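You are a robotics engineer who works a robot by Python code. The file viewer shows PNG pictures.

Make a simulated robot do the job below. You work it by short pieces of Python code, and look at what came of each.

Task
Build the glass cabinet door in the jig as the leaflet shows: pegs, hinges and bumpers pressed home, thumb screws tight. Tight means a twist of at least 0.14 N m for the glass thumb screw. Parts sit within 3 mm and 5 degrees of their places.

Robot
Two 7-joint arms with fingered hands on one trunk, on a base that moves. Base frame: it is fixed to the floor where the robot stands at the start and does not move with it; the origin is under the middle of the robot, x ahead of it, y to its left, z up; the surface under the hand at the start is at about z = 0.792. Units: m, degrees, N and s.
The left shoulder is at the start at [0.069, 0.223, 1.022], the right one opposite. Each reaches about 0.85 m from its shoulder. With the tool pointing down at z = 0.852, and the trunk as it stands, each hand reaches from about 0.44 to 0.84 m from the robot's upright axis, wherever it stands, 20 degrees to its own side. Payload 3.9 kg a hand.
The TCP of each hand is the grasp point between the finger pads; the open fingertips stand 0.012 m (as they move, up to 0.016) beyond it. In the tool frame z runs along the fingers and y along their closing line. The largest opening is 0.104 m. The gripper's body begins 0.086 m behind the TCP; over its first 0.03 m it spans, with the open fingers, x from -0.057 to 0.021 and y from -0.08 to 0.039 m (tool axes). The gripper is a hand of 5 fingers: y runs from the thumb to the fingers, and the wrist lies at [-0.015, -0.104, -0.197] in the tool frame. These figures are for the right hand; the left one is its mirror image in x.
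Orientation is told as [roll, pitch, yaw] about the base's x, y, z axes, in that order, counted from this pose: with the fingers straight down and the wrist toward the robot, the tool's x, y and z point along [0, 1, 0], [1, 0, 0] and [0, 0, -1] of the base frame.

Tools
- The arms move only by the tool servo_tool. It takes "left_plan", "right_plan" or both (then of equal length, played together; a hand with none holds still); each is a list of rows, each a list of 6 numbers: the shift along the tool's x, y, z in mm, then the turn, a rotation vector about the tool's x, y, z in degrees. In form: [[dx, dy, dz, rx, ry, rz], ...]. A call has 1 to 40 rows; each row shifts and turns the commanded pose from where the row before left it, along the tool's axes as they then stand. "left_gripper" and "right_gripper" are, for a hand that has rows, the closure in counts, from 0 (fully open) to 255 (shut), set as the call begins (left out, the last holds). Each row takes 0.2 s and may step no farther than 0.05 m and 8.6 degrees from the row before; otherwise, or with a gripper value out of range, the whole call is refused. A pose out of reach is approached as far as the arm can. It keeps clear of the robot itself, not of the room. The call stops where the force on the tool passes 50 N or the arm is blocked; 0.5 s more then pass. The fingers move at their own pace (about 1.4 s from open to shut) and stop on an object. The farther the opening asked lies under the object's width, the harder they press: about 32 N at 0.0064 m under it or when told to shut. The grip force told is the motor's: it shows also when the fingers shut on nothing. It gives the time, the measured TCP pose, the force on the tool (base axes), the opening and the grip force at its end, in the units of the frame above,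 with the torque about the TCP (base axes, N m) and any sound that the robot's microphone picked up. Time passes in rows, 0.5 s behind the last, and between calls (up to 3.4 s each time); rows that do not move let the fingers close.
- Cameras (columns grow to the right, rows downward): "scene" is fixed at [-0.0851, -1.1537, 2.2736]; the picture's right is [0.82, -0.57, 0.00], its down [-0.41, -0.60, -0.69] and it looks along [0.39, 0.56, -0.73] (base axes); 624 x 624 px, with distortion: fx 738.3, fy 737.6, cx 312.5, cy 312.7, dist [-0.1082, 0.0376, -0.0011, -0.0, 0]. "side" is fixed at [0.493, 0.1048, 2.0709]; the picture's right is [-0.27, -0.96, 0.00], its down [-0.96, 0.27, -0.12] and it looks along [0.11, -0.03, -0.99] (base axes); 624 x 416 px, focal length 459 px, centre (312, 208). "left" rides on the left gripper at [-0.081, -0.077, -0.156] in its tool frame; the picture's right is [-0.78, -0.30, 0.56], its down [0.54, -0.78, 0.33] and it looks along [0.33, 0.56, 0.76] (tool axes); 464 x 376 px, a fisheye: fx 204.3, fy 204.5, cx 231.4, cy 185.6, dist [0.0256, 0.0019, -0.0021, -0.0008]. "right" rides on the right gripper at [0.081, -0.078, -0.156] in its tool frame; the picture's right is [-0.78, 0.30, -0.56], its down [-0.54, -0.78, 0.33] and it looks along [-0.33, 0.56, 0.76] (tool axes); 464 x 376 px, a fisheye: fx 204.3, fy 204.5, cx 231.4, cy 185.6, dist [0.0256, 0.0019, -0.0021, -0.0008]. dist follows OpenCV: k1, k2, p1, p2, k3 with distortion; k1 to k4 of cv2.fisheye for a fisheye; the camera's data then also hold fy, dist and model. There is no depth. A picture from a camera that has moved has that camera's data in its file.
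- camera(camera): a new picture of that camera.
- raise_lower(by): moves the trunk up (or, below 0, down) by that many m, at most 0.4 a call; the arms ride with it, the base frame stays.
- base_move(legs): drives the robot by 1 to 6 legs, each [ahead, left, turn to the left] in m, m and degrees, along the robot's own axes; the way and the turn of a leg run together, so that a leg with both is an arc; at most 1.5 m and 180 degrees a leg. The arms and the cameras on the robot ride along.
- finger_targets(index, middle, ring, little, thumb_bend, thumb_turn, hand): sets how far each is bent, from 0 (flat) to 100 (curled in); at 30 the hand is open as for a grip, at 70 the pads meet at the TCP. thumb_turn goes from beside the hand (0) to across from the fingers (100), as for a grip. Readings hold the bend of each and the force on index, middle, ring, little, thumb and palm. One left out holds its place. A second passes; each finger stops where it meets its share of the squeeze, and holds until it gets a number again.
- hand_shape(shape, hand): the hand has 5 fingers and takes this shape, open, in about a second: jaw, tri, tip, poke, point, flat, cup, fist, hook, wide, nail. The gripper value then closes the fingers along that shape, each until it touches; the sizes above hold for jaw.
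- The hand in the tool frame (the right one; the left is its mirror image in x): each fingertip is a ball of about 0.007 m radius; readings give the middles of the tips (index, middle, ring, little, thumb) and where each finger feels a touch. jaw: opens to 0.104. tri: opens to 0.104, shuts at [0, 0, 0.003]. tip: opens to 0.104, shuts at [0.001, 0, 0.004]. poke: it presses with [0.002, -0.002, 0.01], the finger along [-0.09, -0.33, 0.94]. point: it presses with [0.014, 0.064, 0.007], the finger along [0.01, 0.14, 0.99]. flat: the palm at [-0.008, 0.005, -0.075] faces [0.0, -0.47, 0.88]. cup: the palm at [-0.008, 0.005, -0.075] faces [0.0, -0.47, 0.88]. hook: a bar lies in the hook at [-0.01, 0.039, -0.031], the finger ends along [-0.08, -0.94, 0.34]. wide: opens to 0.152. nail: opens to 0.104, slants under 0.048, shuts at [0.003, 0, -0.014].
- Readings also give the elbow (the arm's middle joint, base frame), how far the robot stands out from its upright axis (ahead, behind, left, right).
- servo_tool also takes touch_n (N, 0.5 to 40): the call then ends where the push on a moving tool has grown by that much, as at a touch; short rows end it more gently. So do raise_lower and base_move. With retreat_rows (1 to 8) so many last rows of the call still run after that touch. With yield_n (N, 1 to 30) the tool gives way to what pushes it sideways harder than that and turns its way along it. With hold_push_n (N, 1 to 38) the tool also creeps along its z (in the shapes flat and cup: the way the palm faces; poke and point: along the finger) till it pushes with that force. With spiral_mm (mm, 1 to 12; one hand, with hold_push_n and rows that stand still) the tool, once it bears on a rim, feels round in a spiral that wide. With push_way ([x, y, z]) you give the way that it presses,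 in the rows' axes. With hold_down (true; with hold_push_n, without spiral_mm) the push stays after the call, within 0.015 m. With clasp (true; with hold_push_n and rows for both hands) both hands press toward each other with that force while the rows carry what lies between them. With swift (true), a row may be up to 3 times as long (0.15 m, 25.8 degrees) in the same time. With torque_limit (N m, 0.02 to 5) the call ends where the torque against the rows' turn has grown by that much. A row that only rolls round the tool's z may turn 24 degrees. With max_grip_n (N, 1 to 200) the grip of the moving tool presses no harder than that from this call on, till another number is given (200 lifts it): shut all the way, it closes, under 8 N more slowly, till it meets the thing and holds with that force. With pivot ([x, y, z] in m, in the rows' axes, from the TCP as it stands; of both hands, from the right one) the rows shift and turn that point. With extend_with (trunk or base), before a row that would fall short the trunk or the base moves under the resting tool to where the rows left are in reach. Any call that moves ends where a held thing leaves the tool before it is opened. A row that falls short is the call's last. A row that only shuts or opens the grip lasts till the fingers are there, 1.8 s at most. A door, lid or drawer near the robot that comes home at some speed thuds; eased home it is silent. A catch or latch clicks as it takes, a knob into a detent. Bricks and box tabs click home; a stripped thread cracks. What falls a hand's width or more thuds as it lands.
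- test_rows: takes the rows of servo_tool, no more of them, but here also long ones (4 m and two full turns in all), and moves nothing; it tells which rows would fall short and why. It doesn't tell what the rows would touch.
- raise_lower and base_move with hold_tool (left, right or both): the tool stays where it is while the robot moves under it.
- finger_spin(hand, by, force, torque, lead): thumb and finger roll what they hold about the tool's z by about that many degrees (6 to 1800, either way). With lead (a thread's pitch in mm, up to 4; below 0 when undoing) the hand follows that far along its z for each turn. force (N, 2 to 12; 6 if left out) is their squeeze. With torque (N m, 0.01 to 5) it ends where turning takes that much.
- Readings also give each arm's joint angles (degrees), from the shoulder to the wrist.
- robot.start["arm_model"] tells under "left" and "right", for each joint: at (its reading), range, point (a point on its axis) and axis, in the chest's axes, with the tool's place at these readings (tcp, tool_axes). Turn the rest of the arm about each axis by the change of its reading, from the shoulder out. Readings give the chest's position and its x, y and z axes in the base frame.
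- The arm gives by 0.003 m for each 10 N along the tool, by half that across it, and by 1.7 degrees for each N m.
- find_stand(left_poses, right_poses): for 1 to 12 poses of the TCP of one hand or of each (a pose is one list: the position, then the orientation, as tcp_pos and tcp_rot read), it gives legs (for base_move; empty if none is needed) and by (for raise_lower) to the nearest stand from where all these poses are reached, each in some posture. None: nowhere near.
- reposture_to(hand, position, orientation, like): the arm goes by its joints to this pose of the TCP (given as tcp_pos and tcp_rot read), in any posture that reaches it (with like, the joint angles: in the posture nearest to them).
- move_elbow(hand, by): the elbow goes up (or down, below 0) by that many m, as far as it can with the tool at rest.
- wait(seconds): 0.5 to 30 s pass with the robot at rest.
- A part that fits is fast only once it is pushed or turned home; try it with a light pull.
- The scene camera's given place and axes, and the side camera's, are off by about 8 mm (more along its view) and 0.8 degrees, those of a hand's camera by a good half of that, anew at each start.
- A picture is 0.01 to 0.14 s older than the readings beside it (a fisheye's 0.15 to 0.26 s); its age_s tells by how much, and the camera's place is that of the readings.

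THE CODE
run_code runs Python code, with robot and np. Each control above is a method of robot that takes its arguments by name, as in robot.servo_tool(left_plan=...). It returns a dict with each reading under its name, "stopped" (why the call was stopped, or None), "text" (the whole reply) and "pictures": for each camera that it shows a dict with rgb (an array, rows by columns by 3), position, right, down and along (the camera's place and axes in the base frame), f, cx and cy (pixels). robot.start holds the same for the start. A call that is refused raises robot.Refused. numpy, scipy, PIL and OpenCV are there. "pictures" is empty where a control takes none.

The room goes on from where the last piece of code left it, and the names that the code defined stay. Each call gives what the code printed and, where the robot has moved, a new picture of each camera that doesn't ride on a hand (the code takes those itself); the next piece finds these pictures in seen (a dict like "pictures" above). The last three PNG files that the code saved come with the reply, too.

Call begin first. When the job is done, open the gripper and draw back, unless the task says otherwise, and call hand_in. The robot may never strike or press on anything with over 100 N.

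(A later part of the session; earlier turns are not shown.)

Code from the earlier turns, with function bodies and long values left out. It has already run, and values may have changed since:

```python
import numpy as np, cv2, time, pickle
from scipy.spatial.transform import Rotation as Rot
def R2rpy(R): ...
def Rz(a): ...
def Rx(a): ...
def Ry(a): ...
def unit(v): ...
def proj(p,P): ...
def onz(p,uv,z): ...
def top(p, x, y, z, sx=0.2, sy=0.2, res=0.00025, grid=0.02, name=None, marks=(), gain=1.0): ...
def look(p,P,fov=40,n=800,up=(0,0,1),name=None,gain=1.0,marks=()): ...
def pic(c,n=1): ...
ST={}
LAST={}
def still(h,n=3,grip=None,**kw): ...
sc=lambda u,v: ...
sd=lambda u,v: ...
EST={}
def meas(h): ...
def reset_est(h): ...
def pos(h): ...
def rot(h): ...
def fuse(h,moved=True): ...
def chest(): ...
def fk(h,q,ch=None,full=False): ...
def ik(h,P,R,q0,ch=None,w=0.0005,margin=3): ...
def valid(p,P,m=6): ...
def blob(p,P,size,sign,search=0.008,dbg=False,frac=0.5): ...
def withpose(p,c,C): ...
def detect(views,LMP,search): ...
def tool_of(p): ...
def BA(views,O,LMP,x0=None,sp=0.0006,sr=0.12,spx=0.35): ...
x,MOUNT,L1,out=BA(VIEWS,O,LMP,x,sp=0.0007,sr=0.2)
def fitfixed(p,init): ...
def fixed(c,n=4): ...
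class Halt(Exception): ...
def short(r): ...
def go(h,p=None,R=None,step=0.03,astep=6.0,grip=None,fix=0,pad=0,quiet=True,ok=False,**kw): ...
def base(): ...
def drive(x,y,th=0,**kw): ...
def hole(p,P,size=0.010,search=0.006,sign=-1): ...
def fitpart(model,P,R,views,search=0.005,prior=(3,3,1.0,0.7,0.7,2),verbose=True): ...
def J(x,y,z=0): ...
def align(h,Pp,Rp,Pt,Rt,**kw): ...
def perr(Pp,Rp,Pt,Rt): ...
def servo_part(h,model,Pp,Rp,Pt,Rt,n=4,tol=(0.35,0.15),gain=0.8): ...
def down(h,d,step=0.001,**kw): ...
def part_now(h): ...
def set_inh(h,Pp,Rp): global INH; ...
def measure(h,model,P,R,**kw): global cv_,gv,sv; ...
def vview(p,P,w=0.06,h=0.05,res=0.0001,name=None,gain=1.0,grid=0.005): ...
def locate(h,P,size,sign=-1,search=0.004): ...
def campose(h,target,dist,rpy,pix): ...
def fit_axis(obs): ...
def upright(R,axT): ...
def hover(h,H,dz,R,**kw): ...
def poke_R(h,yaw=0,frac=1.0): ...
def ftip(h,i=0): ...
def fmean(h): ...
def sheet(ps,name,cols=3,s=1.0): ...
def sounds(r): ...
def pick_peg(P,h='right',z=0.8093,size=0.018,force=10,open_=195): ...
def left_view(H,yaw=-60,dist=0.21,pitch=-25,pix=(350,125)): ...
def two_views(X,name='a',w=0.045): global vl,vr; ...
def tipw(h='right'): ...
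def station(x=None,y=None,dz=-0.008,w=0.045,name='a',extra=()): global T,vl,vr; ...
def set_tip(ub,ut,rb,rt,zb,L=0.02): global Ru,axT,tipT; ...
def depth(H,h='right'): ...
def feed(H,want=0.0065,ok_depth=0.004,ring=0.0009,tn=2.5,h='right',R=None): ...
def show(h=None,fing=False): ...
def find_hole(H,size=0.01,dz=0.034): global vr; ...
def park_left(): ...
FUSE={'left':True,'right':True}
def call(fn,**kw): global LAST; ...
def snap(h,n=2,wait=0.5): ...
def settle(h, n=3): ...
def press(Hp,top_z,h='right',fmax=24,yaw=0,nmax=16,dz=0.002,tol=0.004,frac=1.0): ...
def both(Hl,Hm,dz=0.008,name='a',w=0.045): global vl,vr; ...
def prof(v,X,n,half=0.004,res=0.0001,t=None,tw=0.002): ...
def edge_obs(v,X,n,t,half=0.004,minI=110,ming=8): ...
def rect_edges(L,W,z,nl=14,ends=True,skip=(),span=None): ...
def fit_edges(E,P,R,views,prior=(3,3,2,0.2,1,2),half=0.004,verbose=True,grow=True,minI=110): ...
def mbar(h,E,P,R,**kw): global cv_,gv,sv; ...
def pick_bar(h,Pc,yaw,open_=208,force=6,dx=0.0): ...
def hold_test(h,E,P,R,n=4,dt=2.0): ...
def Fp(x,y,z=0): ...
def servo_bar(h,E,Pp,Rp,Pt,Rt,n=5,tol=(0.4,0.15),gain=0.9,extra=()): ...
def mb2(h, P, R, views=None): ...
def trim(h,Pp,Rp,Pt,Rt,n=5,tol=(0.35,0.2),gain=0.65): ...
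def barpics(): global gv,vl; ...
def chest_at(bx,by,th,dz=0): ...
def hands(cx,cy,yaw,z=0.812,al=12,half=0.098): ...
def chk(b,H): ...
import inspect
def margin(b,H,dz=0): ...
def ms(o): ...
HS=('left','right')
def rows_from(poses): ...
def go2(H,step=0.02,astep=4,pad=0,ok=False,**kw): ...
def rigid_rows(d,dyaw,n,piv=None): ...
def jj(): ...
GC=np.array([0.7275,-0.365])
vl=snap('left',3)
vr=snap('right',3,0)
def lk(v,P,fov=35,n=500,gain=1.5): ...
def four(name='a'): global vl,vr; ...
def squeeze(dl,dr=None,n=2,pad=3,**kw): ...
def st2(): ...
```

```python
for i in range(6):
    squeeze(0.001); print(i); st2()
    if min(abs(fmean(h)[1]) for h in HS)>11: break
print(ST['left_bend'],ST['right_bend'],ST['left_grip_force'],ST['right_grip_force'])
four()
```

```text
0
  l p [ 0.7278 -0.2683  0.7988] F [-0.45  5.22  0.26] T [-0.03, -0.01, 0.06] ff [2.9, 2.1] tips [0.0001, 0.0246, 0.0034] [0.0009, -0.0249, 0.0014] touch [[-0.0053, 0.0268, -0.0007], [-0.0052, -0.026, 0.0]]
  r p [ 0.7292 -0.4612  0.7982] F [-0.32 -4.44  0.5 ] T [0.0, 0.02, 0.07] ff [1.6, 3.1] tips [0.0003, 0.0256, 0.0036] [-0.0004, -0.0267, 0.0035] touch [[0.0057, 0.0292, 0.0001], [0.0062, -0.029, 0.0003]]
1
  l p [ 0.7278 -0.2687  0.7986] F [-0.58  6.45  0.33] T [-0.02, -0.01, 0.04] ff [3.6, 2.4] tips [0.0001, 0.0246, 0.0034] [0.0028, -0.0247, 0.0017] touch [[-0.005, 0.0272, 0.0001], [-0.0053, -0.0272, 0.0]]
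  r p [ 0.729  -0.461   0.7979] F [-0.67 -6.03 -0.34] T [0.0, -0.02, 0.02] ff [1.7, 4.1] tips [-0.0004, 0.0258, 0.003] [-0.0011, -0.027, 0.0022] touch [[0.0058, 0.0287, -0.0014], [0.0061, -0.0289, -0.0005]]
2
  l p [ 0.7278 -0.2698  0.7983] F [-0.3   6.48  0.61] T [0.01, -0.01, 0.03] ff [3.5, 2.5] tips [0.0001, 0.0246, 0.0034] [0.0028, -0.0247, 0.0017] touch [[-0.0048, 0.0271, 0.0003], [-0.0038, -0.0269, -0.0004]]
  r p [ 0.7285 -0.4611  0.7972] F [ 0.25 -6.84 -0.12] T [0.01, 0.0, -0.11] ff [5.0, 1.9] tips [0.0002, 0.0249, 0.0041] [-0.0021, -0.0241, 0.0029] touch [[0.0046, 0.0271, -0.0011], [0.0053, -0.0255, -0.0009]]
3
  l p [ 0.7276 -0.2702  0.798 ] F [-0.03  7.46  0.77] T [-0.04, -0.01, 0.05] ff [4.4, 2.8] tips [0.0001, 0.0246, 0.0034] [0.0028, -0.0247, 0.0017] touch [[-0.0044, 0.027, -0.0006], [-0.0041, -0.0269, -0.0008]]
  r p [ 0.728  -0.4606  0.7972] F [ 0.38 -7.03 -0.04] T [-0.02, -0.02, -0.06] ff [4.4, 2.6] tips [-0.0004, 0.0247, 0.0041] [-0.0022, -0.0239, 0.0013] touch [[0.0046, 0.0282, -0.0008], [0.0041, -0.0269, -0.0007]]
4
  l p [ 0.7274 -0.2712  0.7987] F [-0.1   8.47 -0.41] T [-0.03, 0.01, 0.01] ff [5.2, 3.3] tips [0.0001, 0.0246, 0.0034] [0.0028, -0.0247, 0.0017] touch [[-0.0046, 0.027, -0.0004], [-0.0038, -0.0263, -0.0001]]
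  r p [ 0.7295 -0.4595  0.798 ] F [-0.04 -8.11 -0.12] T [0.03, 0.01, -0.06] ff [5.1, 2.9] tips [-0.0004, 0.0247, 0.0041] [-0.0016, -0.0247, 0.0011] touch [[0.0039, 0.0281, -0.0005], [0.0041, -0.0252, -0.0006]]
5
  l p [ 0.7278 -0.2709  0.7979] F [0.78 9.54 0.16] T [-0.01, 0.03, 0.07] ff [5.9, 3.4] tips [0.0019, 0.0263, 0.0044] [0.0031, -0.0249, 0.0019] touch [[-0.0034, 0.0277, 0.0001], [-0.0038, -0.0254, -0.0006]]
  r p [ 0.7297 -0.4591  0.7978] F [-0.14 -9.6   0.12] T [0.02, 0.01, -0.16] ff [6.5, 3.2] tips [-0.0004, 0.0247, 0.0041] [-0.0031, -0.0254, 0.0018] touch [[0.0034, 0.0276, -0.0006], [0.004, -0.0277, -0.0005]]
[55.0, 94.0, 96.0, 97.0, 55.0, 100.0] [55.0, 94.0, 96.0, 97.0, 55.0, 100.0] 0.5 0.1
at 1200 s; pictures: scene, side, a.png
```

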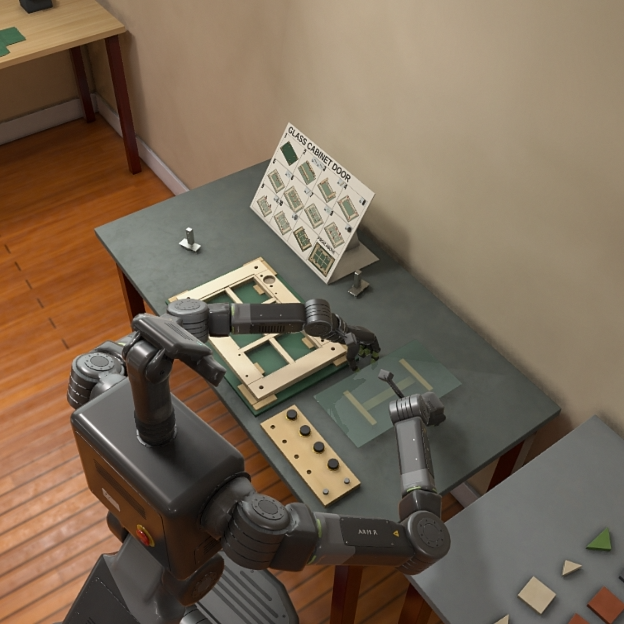

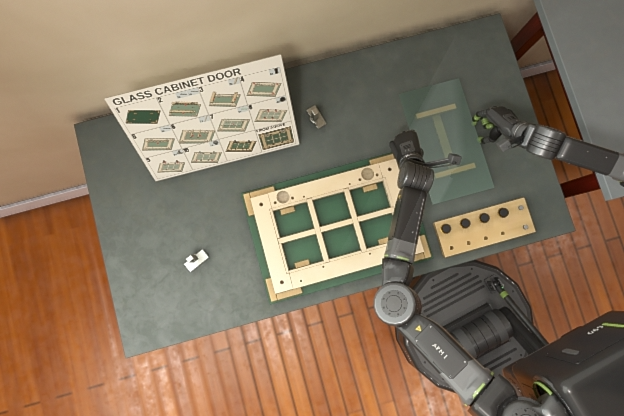

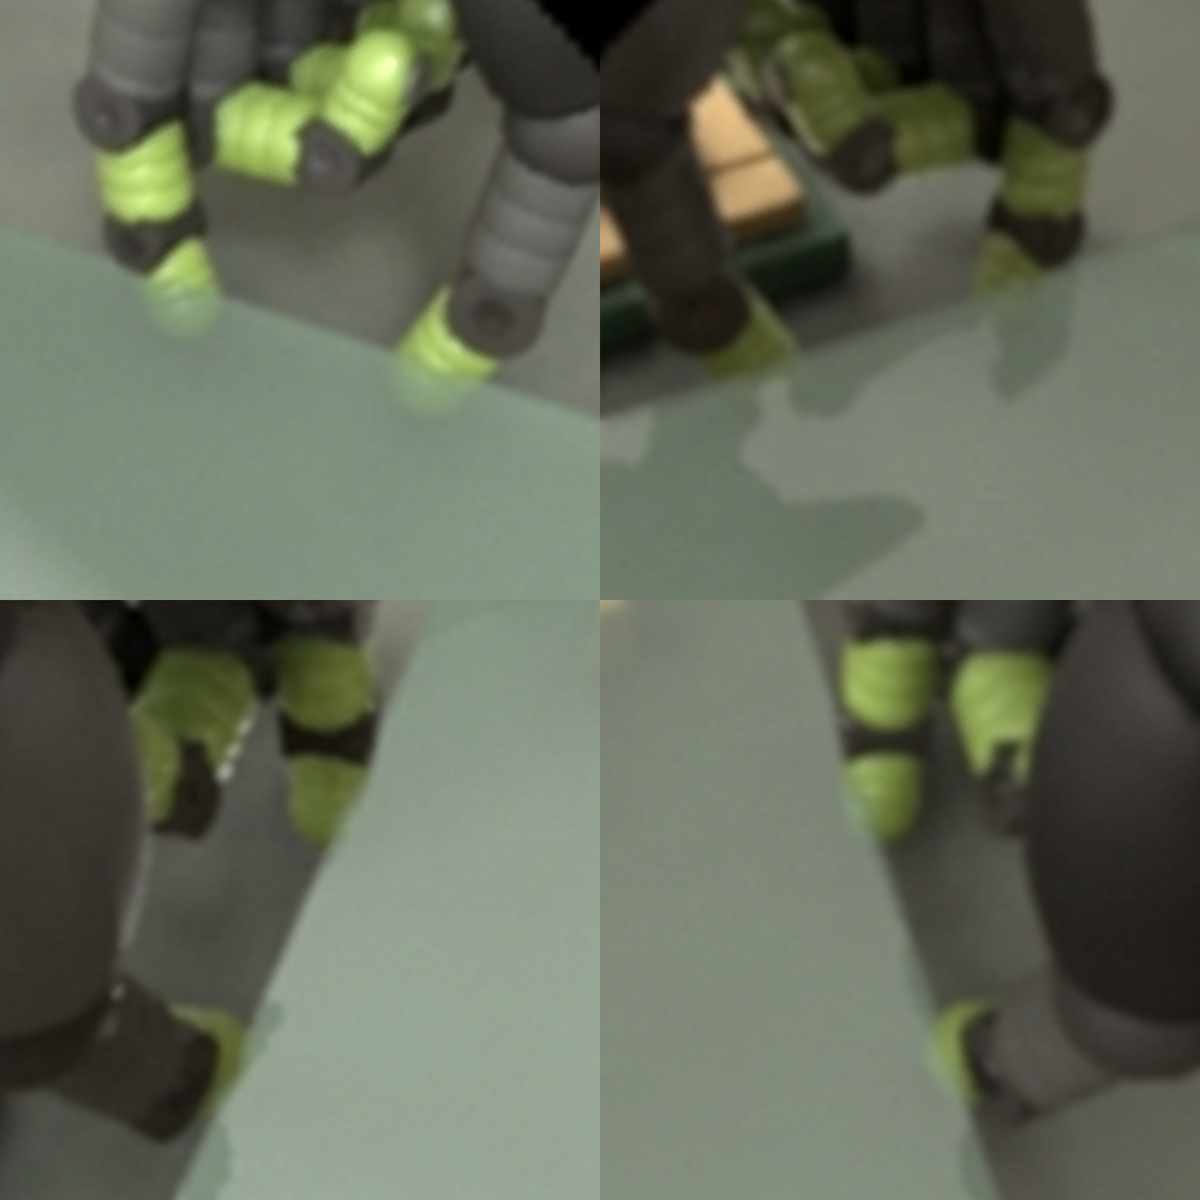

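```python
squeeze(0.0015); st2()
def mv2(d,dyaw=0,n=4,pad=3,piv=None,**kw):
    P=rigid_rows(d,dyaw,n,piv)
    for k in P: P[k]=P[k]+[[0]*6]*pad
    return call('servo_tool',**P,**kw)
for i in range(3):
    mv2([0,0,0.002]); print('lift',i); st2()
for i in range(2):
    call('wait',seconds=4); print('wait'); st2()
four()
```

```text
l p [ 0.7276 -0.2714  0.7978] F [ 0.17 11.1   0.3 ] T [-0.03, 0.01, 0.11] ff [7.1, 3.9] tips [0.0019, 0.0263, 0.0044] [0.0031, -0.0249, 0.0019] touch [[-0.0037, 0.0275, 0.0002], [-0.004, -0.0273, -0.0012]]
  r p [ 0.7299 -0.459   0.7977] F [ -0.57 -10.52   0.18] T [0.03, 0.02, -0.1] ff [7.2, 3.3] tips [-0.0004, 0.0247, 0.0041] [-0.0031, -0.0254, 0.0018] touch [[0.004, 0.0285, -0.0023], [0.0038, -0.0271, -0.002]]
lift 0
  l p [ 0.727  -0.2705  0.7986] F [-0.41 10.8  -2.28] T [0.02, 0.01, 0.12] ff [7.5, 3.7] tips [0.0019, 0.0263, 0.0044] [0.0031, -0.0249, 0.0019] touch [[-0.0042, 0.0286, 0.0011], [-0.0033, -0.0265, -0.0005]]
  r p [ 0.7297 -0.4592  0.7984] F [  0.13 -11.15  -1.82] T [0.02, -0.02, -0.1] ff [7.7, 3.4] tips [-0.0013, 0.0261, 0.0043] [-0.0031, -0.0254, 0.0018] touch [[0.0034, 0.0282, -0.0012], [0.0034, -0.0256, -0.0009]]
lift 1
  l p [ 0.7279 -0.2714  0.8012] F [-0.03 11.59 -2.28] T [-0.01, 0.0, 0.1] ff [8.0, 4.0] tips [0.0019, 0.0263, 0.0044] [0.0031, -0.0249, 0.0019] touch [[-0.0038, 0.0283, 0.0004], [-0.0033, -0.026, 0.0011]]
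  r p [ 0.7298 -0.4582  0.7999] F [  0.2  -11.95  -1.71] T [0.05, -0.03, -0.16] ff [8.2, 3.7] tips [-0.0013, 0.0261, 0.0043] [-0.0031, -0.0254, 0.0018] touch [[0.004, 0.0285, -0.0009], [0.0027, -0.0259, -0.0005]]
lift 2
  l p [ 0.7281 -0.2715  0.8034] F [-0.39 11.24 -2.33] T [0.03, 0.03, 0.13] ff [8.0, 3.5] tips [0.0019, 0.0263, 0.0044] [0.0031, -0.0249, 0.0019] touch [[-0.0043, 0.0275, -0.0005], [-0.003, -0.0258, 0.0008]]
  r p [ 0.7302 -0.4594  0.8024] F [ -0.06 -11.27  -2.02] T [0.04, -0.03, -0.07] ff [7.6, 3.7] tips [-0.0013, 0.0261, 0.0043] [-0.0031, -0.0254, 0.0018] touch [[0.0036, 0.0284, -0.0008], [0.0027, -0.026, 0.0001]]
wait
  l p [ 0.7281 -0.2717  0.8034] F [-0.1  11.08 -2.3 ] T [0.0, 0.0, 0.11] ff [7.9, 3.5] tips [0.0019, 0.0263, 0.0044] [0.0031, -0.0249, 0.0019] touch [[-0.0034, 0.028, 0.0], [-0.0028, -0.0261, 0.0005]]
  r p [ 0.7304 -0.4595  0.8026] F [  0.04 -11.16  -2.15] T [-0.01, -0.04, -0.16] ff [7.5, 3.8] tips [-0.0013, 0.0261, 0.0043] [-0.0031, -0.0254, 0.0018] touch [[0.0042, 0.0273, -0.0011], [0.0029, -0.026, -0.0008]]
wait
  l p [ 0.7281 -0.2717  0.8034] F [-0.17 11.11 -2.24] T [-0.01, 0.01, 0.09] ff [7.9, 3.4] tips [0.0019, 0.0263, 0.0044] [0.0031, -0.0249, 0.0019] touch [[-0.0039, 0.0276, -0.0003], [-0.0036, -0.0261, 0.0011]]
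  r p [ 0.7304 -0.4595  0.8026] F [  0.04 -11.1   -2.31] T [0.03, 0.01, -0.09] ff [7.5, 3.8] tips [-0.0013, 0.0261, 0.0043] [-0.0031, -0.0254, 0.0018] touch [[0.0051, 0.028, -0.0005], [0.0034, -0.0261, -0.0011]]
at 1215 s; pictures: scene, side, a.png
```

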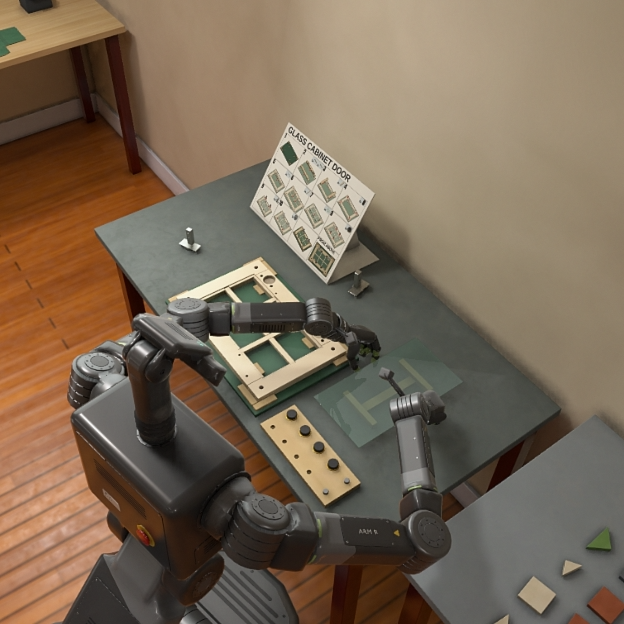

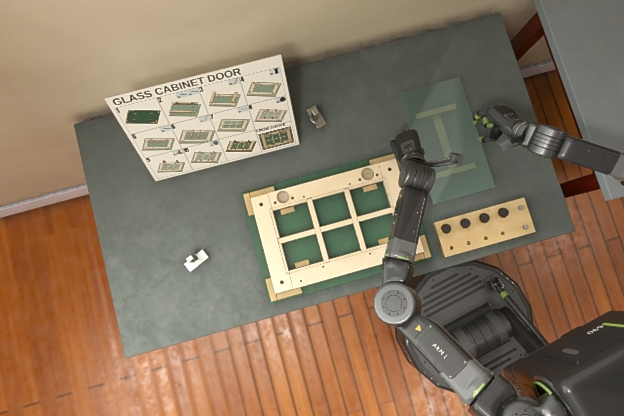

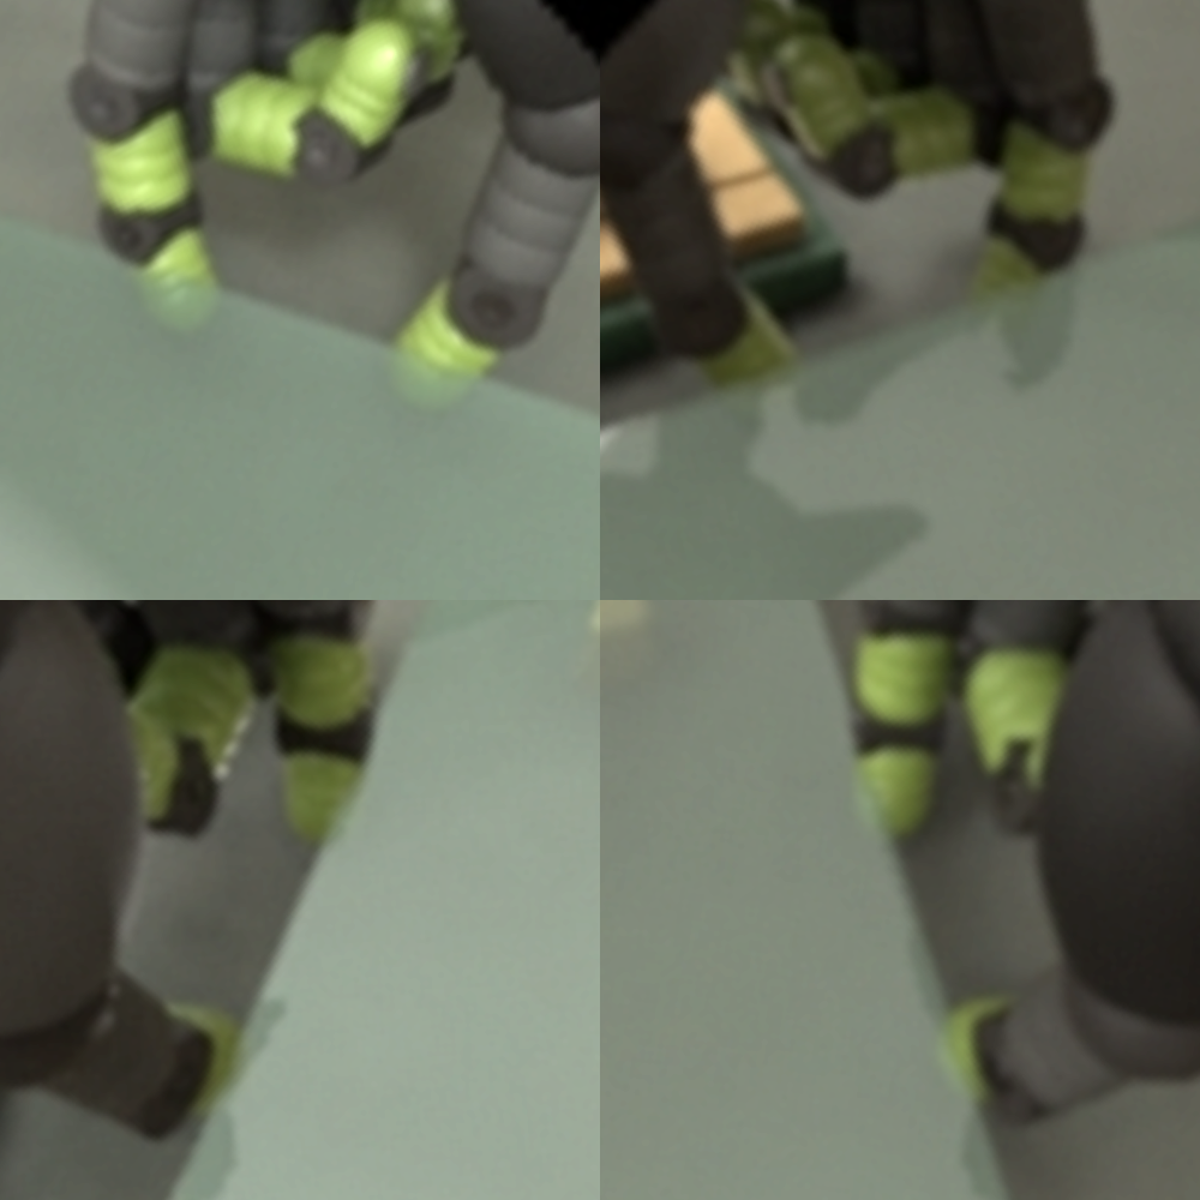

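```python
def turn_hold(deg):
    off={h:(meas(h)[1].T@(pos(h)-meas(h)[0]),meas(h)[1].T@rot(h)) for h in HS}
    b0=base(); E0={h:(pos(h).copy(),rot(h).copy()) for h in HS}
    r=call('base_move',legs=[[0,0,float(deg)]],touch_n=15)
    b1=base(); Rr=Rz(b1[2]-b0[2])
    for h in HS:
        EST[h][0]=np.r_[b1[:2],0]+Rr@(E0[h][0]-np.r_[b0[:2],0]); EST[h][1]=Rr@E0[h][1]
    call('wait',seconds=0.5); print('base',b1,r['stopped']); return r
for h in HS: print(h,pos(h),meas(h)[0],R2rpy(rot(h)),ST[h+'_tcp_rot'])
turn_hold(-1.2); st2()
for h in HS: print(h,pos(h),meas(h)[0],R2rpy(rot(h)),ST[h+'_tcp_rot'])
```

```text
left [ 0.7276 -0.2768  0.8057] [ 0.7281 -0.2717  0.8034] [-17.9154   0.0002   0.0846] [-17.3, 0.2, 0.8]
right [ 0.7278 -0.4533  0.8054] [ 0.7304 -0.4595  0.8026] [17.9718 -0.0564 -0.    ] [17.4, 0.0, -0.7]
base [ 0.0978 -0.4347 10.8   ] None
  l p [ 0.7298 -0.2841  0.8032] F [ 0.12 11.44 -1.93] T [-0.03, -0.01, 0.15] ff [7.9, 3.6] tips [0.0019, 0.0263, 0.0044] [0.0031, -0.0249, 0.0019] touch [[-0.0031, 0.0284, 0.0004], [-0.0033, -0.0257, 0.0005]]
  r p [ 0.7303 -0.4716  0.8024] F [  0.14 -11.03  -2.09] T [0.02, -0.01, -0.12] ff [7.7, 3.8] tips [-0.0013, 0.0261, 0.0043] [-0.0031, -0.0254, 0.0018] touch [[0.0037, 0.029, -0.0003], [0.0032, -0.0263, -0.0003]]
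left [ 0.7303 -0.2913  0.8057] [ 0.7298 -0.2841  0.8032] [-17.9154   0.0002  -1.0154] [-17.3, 0.2, -0.3]
right [ 0.7271 -0.4678  0.8054] [ 0.7303 -0.4716  0.8024] [17.9718 -0.0564 -1.1   ] [17.4, 0.1, -1.9]
at 1216 s; pictures: scene, side
```

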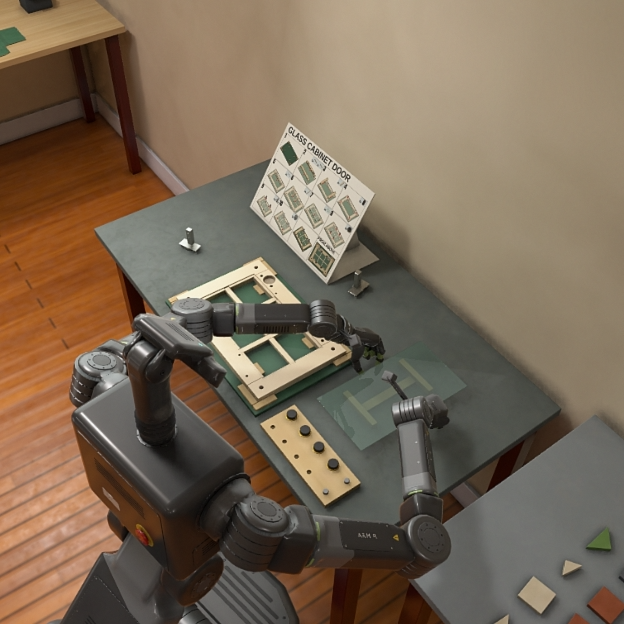

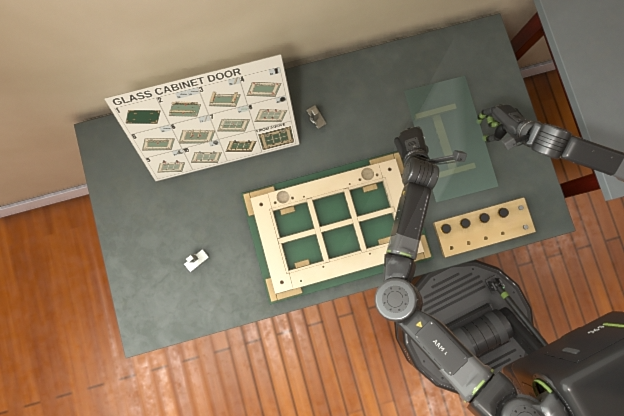

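```python
def recentre():
    d=sum(meas(h)[0]-pos(h) for h in HS)/2; d[2]=0
    for h in HS: EST[h][0]=EST[h][0]+d
def mid(): return (meas('left')[0]+meas('right')[0])/2
def okhold():
    u=unit(meas('left')[0]-meas('right')[0]); f=[fmean('left')@u,-fmean('right')@u]; w=-(fmean('left')[2]+fmean('right')[2])
    print('  squeeze',np.round(f,1),'weight',round(w,1),'mid',mid().round(4),'yaw',round(np.degrees(np.arctan2(-u[0],u[1])),1),'est off',[round(float(np.linalg.norm(pos(h)-meas(h)[0])),4) for h in HS])
    tz=[x[2] for h in HS for x in (LAST.get(h+'_touch') or []) if x]; print('  touch z',tz,'ff',[ST[h+'_finger forces'][i] for h in HS for i in (0,4)])
    if min(f)<8 or w<3 or len(tz)<4 or max(tz)>0.0035 or LAST.get('stopped') or short(LAST): st2(); raise Halt('hold')
recentre()
mv2([0,0,0.022],n=10); okhold()
b=base(); tgt=np.r_[b[:2]+Rz(b[2])[:2,:2]@np.array([0.5965,-0.1158])]; print(tgt)
d=np.r_[tgt-mid()[:2],0]; dy=(b[2]+33)-(-1.06)
for i in range(3):
    mv2(d/3,dy/3,n=14); okhold()
jj(); four()
```

```text
squeeze [11.7 11.9] weight 4.3 mid [ 0.7305 -0.3779  0.8253] yaw -0.1 est off [0.0067, 0.0071]
  touch z [0.0004, 0.0015, -0.0008, 0.0003] ff [8.2, 3.5, 7.9, 3.8]
[ 0.7054 -0.4356]
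  squeeze [12.1 11.5] weight 3.9 mid [ 0.7229 -0.3966  0.8254] yaw 14.4 est off [0.0063, 0.0059]
  touch z [-0.0012, 0.0009, -0.0018, 0.0004] ff [8.5, 3.5, 8.1, 3.6]
  squeeze [12.5 12.3] weight 3.8 mid [ 0.715  -0.4174  0.8256] yaw 28.8 est off [0.0061, 0.0]
  touch z [-0.0018, 0.0012, -0.0014, -0.0004] ff [8.8, 3.6, 8.6, 3.6]
  squeeze [12.5 12.5] weight 4.3 mid [ 0.705  -0.436   0.8258] yaw 44.0 est off [0.0058, 0.0024]
  touch z [-0.0013, 0.0003, -0.0031, -0.0001] ff [9.3, 3.4, 8.3, 4.0]
left [64.6, 8.6, -76.0, 88.7, 19.9, -93.3, 109.9] el [0.3616, -0.1264, 0.9803]
right [69.0, 29.7, -58.1, 50.7, 89.8, -59.6, -19.4] el [0.4628, -0.7427, 1.0206]
chest [0.0907, -0.4381, 1.1394] base [ 0.0978 -0.4347 10.9   ]
at 1229 s; pictures: scene, side, a.png
```

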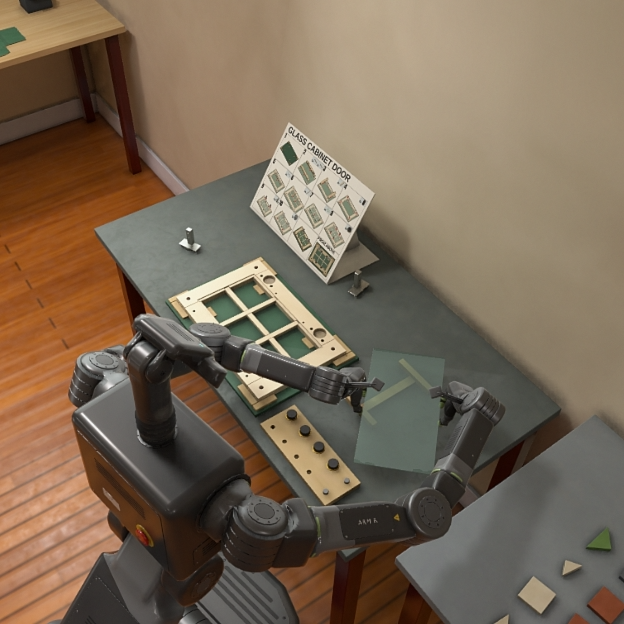

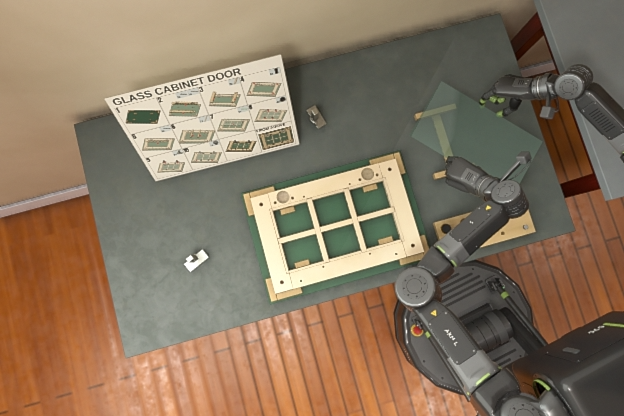

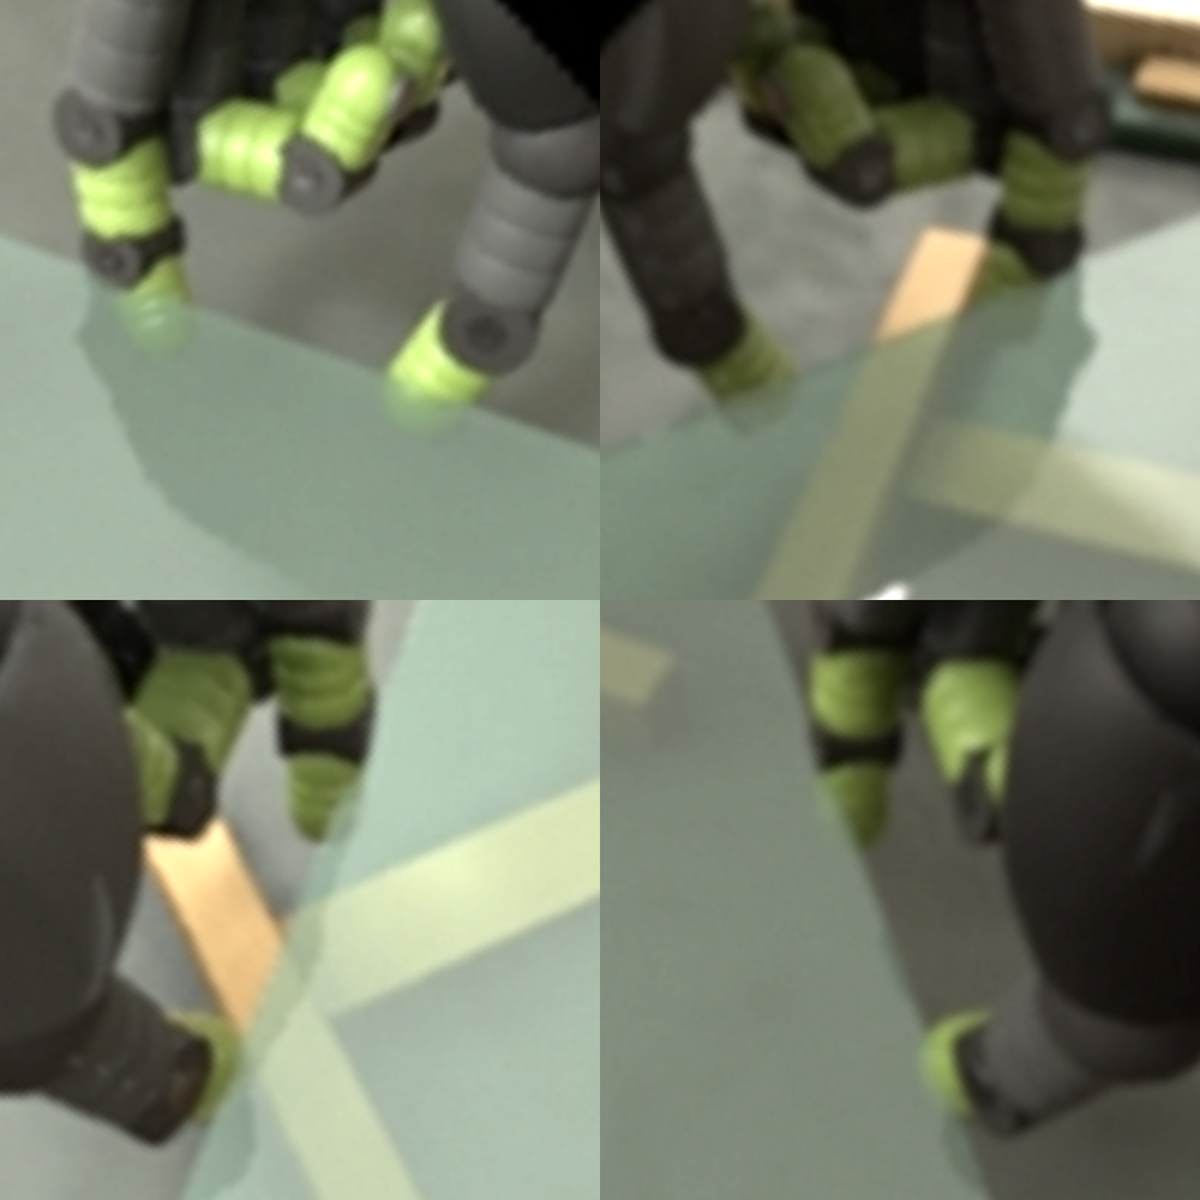

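```python
def snapm(h,n=3):
    p=pic(h,n); P,R=meas(h)
    q=withpose(p,P+R@MOUNT[h][0],R@MOUNT[h][1]); q['tcp']=P; q['R']=R; q['h']=h
    return q
def gcorn(c,yaw,pitch=0,roll=0):
    R=Rz(yaw)@Ry(pitch)@Rx(roll)
    return np.array([np.array(c)+R@np.array([sx*0.165,sy*0.09,0]) for sx,sy in ((1,1),(1,-1),(-1,-1),(-1,1))])
def gview(v,C,z,gain=1.3,w=0.40,res=0.0006):
    c=C.mean(0); im=top(v,c[0],c[1],z,w,w,res=res,grid=0.05,gain=gain)
    im=np.ascontiguousarray(im)
    for P in C:
        X=onz(v,proj(v,P)[0] if np.ndim(proj(v,P))==2 else proj(v,P),z)[0]
        cv2.drawMarker(im,(int(round(im.shape[1]/2-(X[1]-c[1])/res)),int(round(im.shape[0]/2-(X[0]-c[0])/res))),(255,0,0),0,13,1)
    return im
vl=snapm('left'); vr=snapm('right'); vc=fixed('scene'); vs=fixed('side')
C=gcorn(mid()+[0,0,0.003],44.0)
sheet([gview(v,C,0.828) for v in (vl,vr,vc,vs)],'a',2,1.0)
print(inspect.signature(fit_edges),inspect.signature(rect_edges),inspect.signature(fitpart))
```

```text
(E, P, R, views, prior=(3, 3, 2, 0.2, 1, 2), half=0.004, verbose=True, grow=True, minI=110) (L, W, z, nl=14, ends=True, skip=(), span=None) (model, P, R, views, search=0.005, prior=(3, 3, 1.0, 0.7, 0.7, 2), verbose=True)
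at 1229 s; pictures: a.png
```

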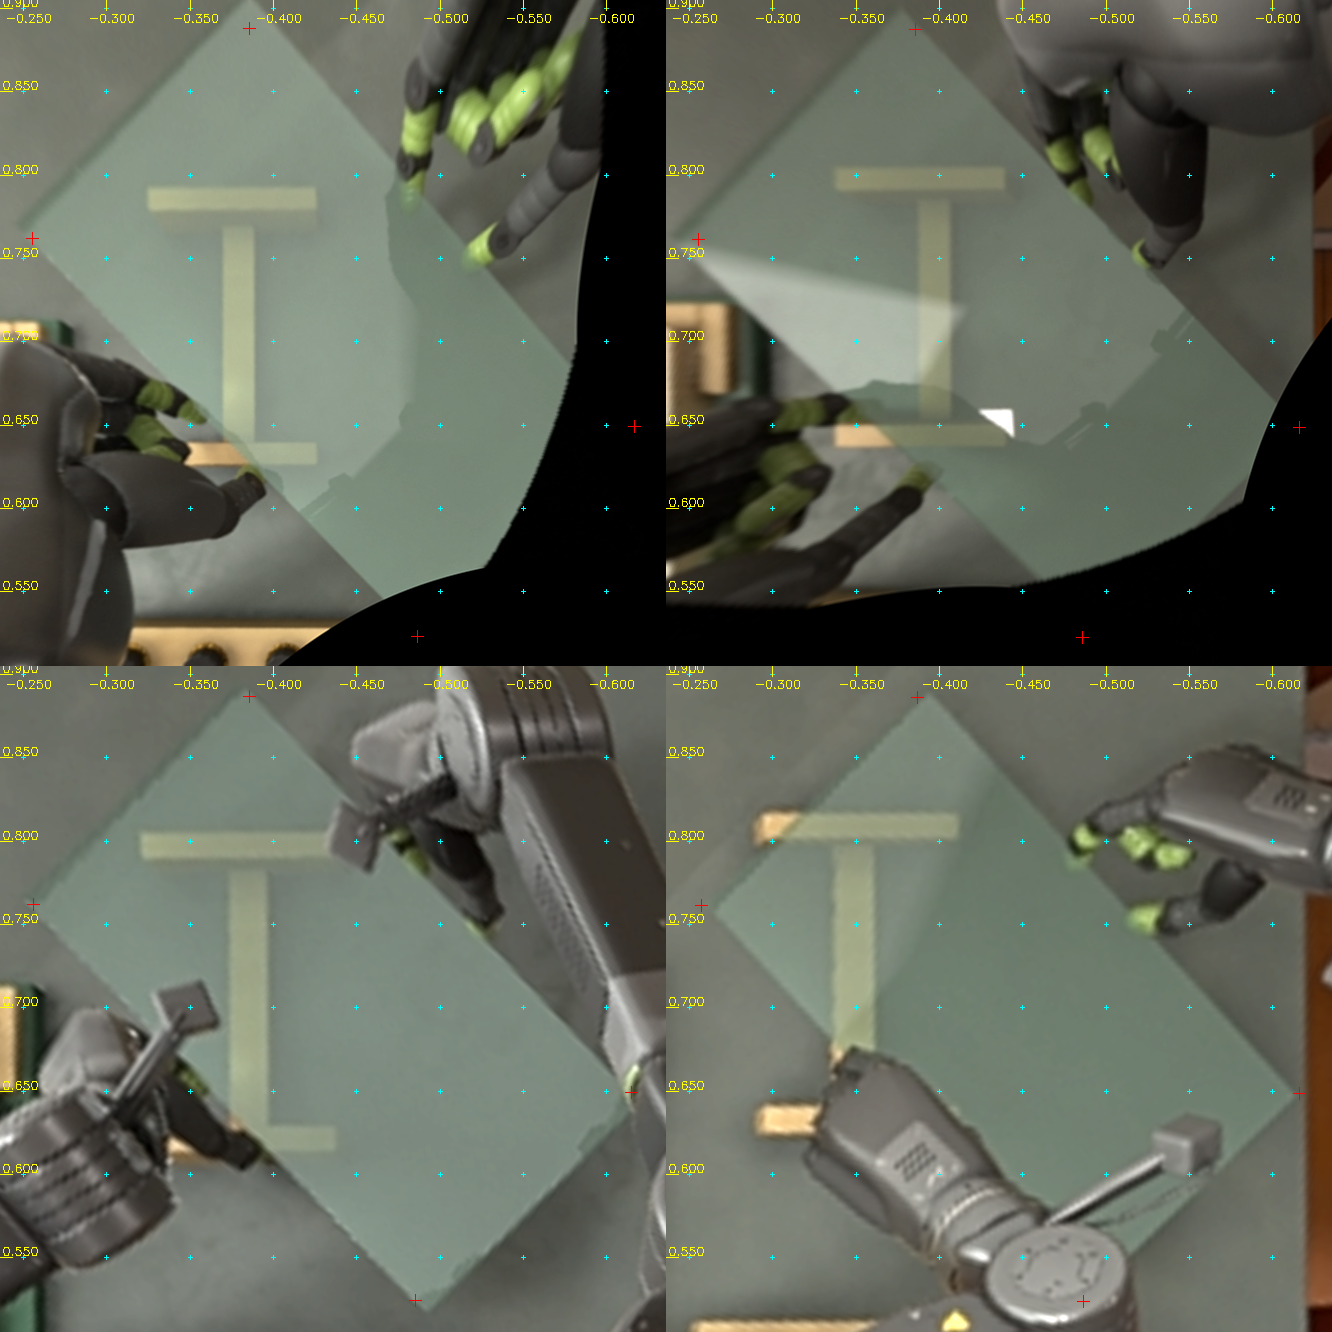

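```python
def mvR(d,rv,n=4,pad=3,piv=None,**kw):
    piv=(pos('left')+pos('right'))/2 if piv is None else np.array(piv); P={}
    for h in HS:
        ps=[]
        for t in np.linspace(0,1,n+1):
            Q=Rot.from_rotvec(np.radians(np.array(rv,float))*t).as_matrix(); ps.append((piv+np.array(d)*t+Q@(pos(h)-piv),Q@rot(h)))
        P[h+'_plan']=rows_from(ps)+[[0]*6]*pad
    return call('servo_tool',**P,**kw)
def uax(): return unit(meas('left')[0]-meas('right')[0])
def fixest():
    u=uax(); m=mid()
    for h,s in (('left',1),('right',-1)):
        EST[h][0]=meas(h)[0]-s*u*0.003; EST[h][1]=meas(h)[1].copy()
fixest()
mvR([0,0,0.022],uax()*2.8,n=8); okhold()
squeeze(-0.001,pad=2); okhold()
turn_hold(23); okhold()
vl=snapm('left'); vr=snapm('right')
u=uax(); yw=np.degrees(np.arctan2(-u[0],u[1]))
C=gcorn(mid()+[0,0,0.003],yw)
sheet([gview(v,C,C[0,2],gain=1.1) for v in (vl,vr)],'a',2,1.0)
```

```text
squeeze [12.7 13. ] weight 4.7 mid [ 0.7044 -0.4369  0.847 ] yaw 44.5 est off [0.004, 0.0044]
  touch z [-0.0018, 0.0012, -0.0036, 0.0001] ff [9.1, 3.8, 8.3, 4.7]
  squeeze [10.7 10.6] weight 4.3 mid [ 0.7046 -0.4371  0.8474] yaw 44.4 est off [0.0031, 0.0038]
  touch z [-0.0024, 0.0013, -0.0037, -0.0002] ff [7.5, 3.4, 7.0, 3.5]
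base [ 0.0982 -0.4367 34.2   ] None
  squeeze [10.5 10.8] weight 4.2 mid [ 0.6542 -0.1953  0.847 ] yaw 68.0 est off [0.0056, 0.0027]
  touch z [-0.0022, 0.0022, -0.0034, 0.0001] ff [7.3, 3.4, 7.0, 3.8]
at 1237 s; pictures: scene, side, a.png
```

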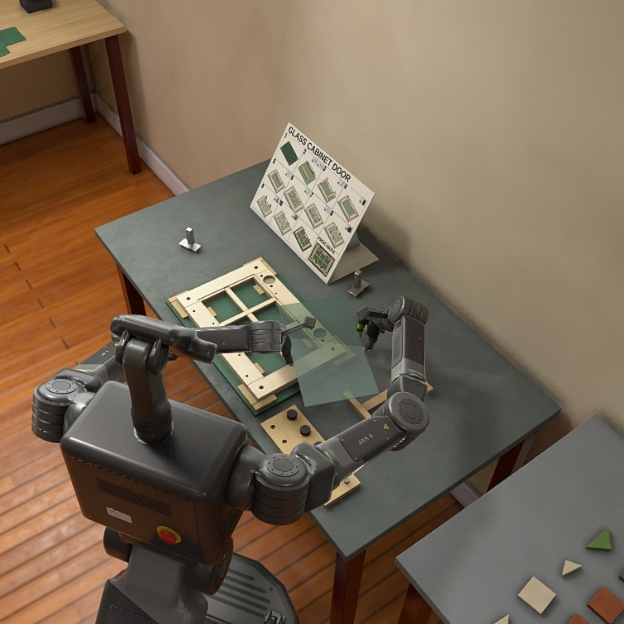

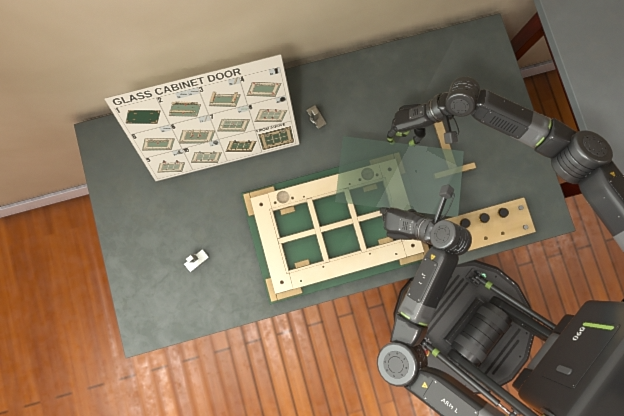

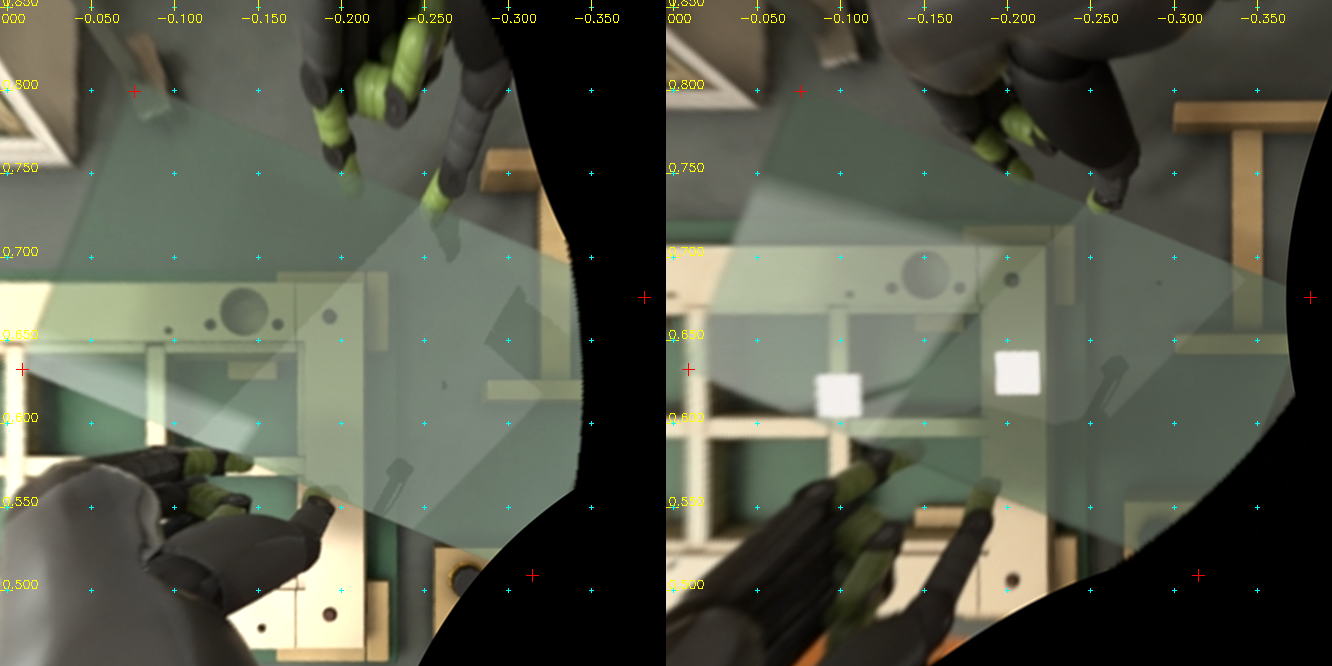

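```python
turn_hold(22); okhold()
vl=snapm('left'); vr=snapm('right'); vc=fixed('scene'); vs=fixed('side')
u=uax(); yw=np.degrees(np.arctan2(-u[0],u[1]))
C=gcorn(mid()+[0,0,0.003],yw)
sheet([gview(v,C,C[0,2],gain=1.0,w=0.38,res=0.00055) for v in (vl,vr,vc,vs)],'a',2,1.0)
```

```text
base [ 0.1009 -0.4342 56.3   ] None
  squeeze [10.4 10.5] weight 3.9 mid [ 0.5248 -0.0032  0.8472] yaw 90.0 est off [0.0056, 0.0015]
  touch z [-0.003, 0.0024, -0.0033, 0.0002] ff [7.3, 3.3, 6.8, 3.7]
at 1241 s; pictures: scene, side, a.png
```

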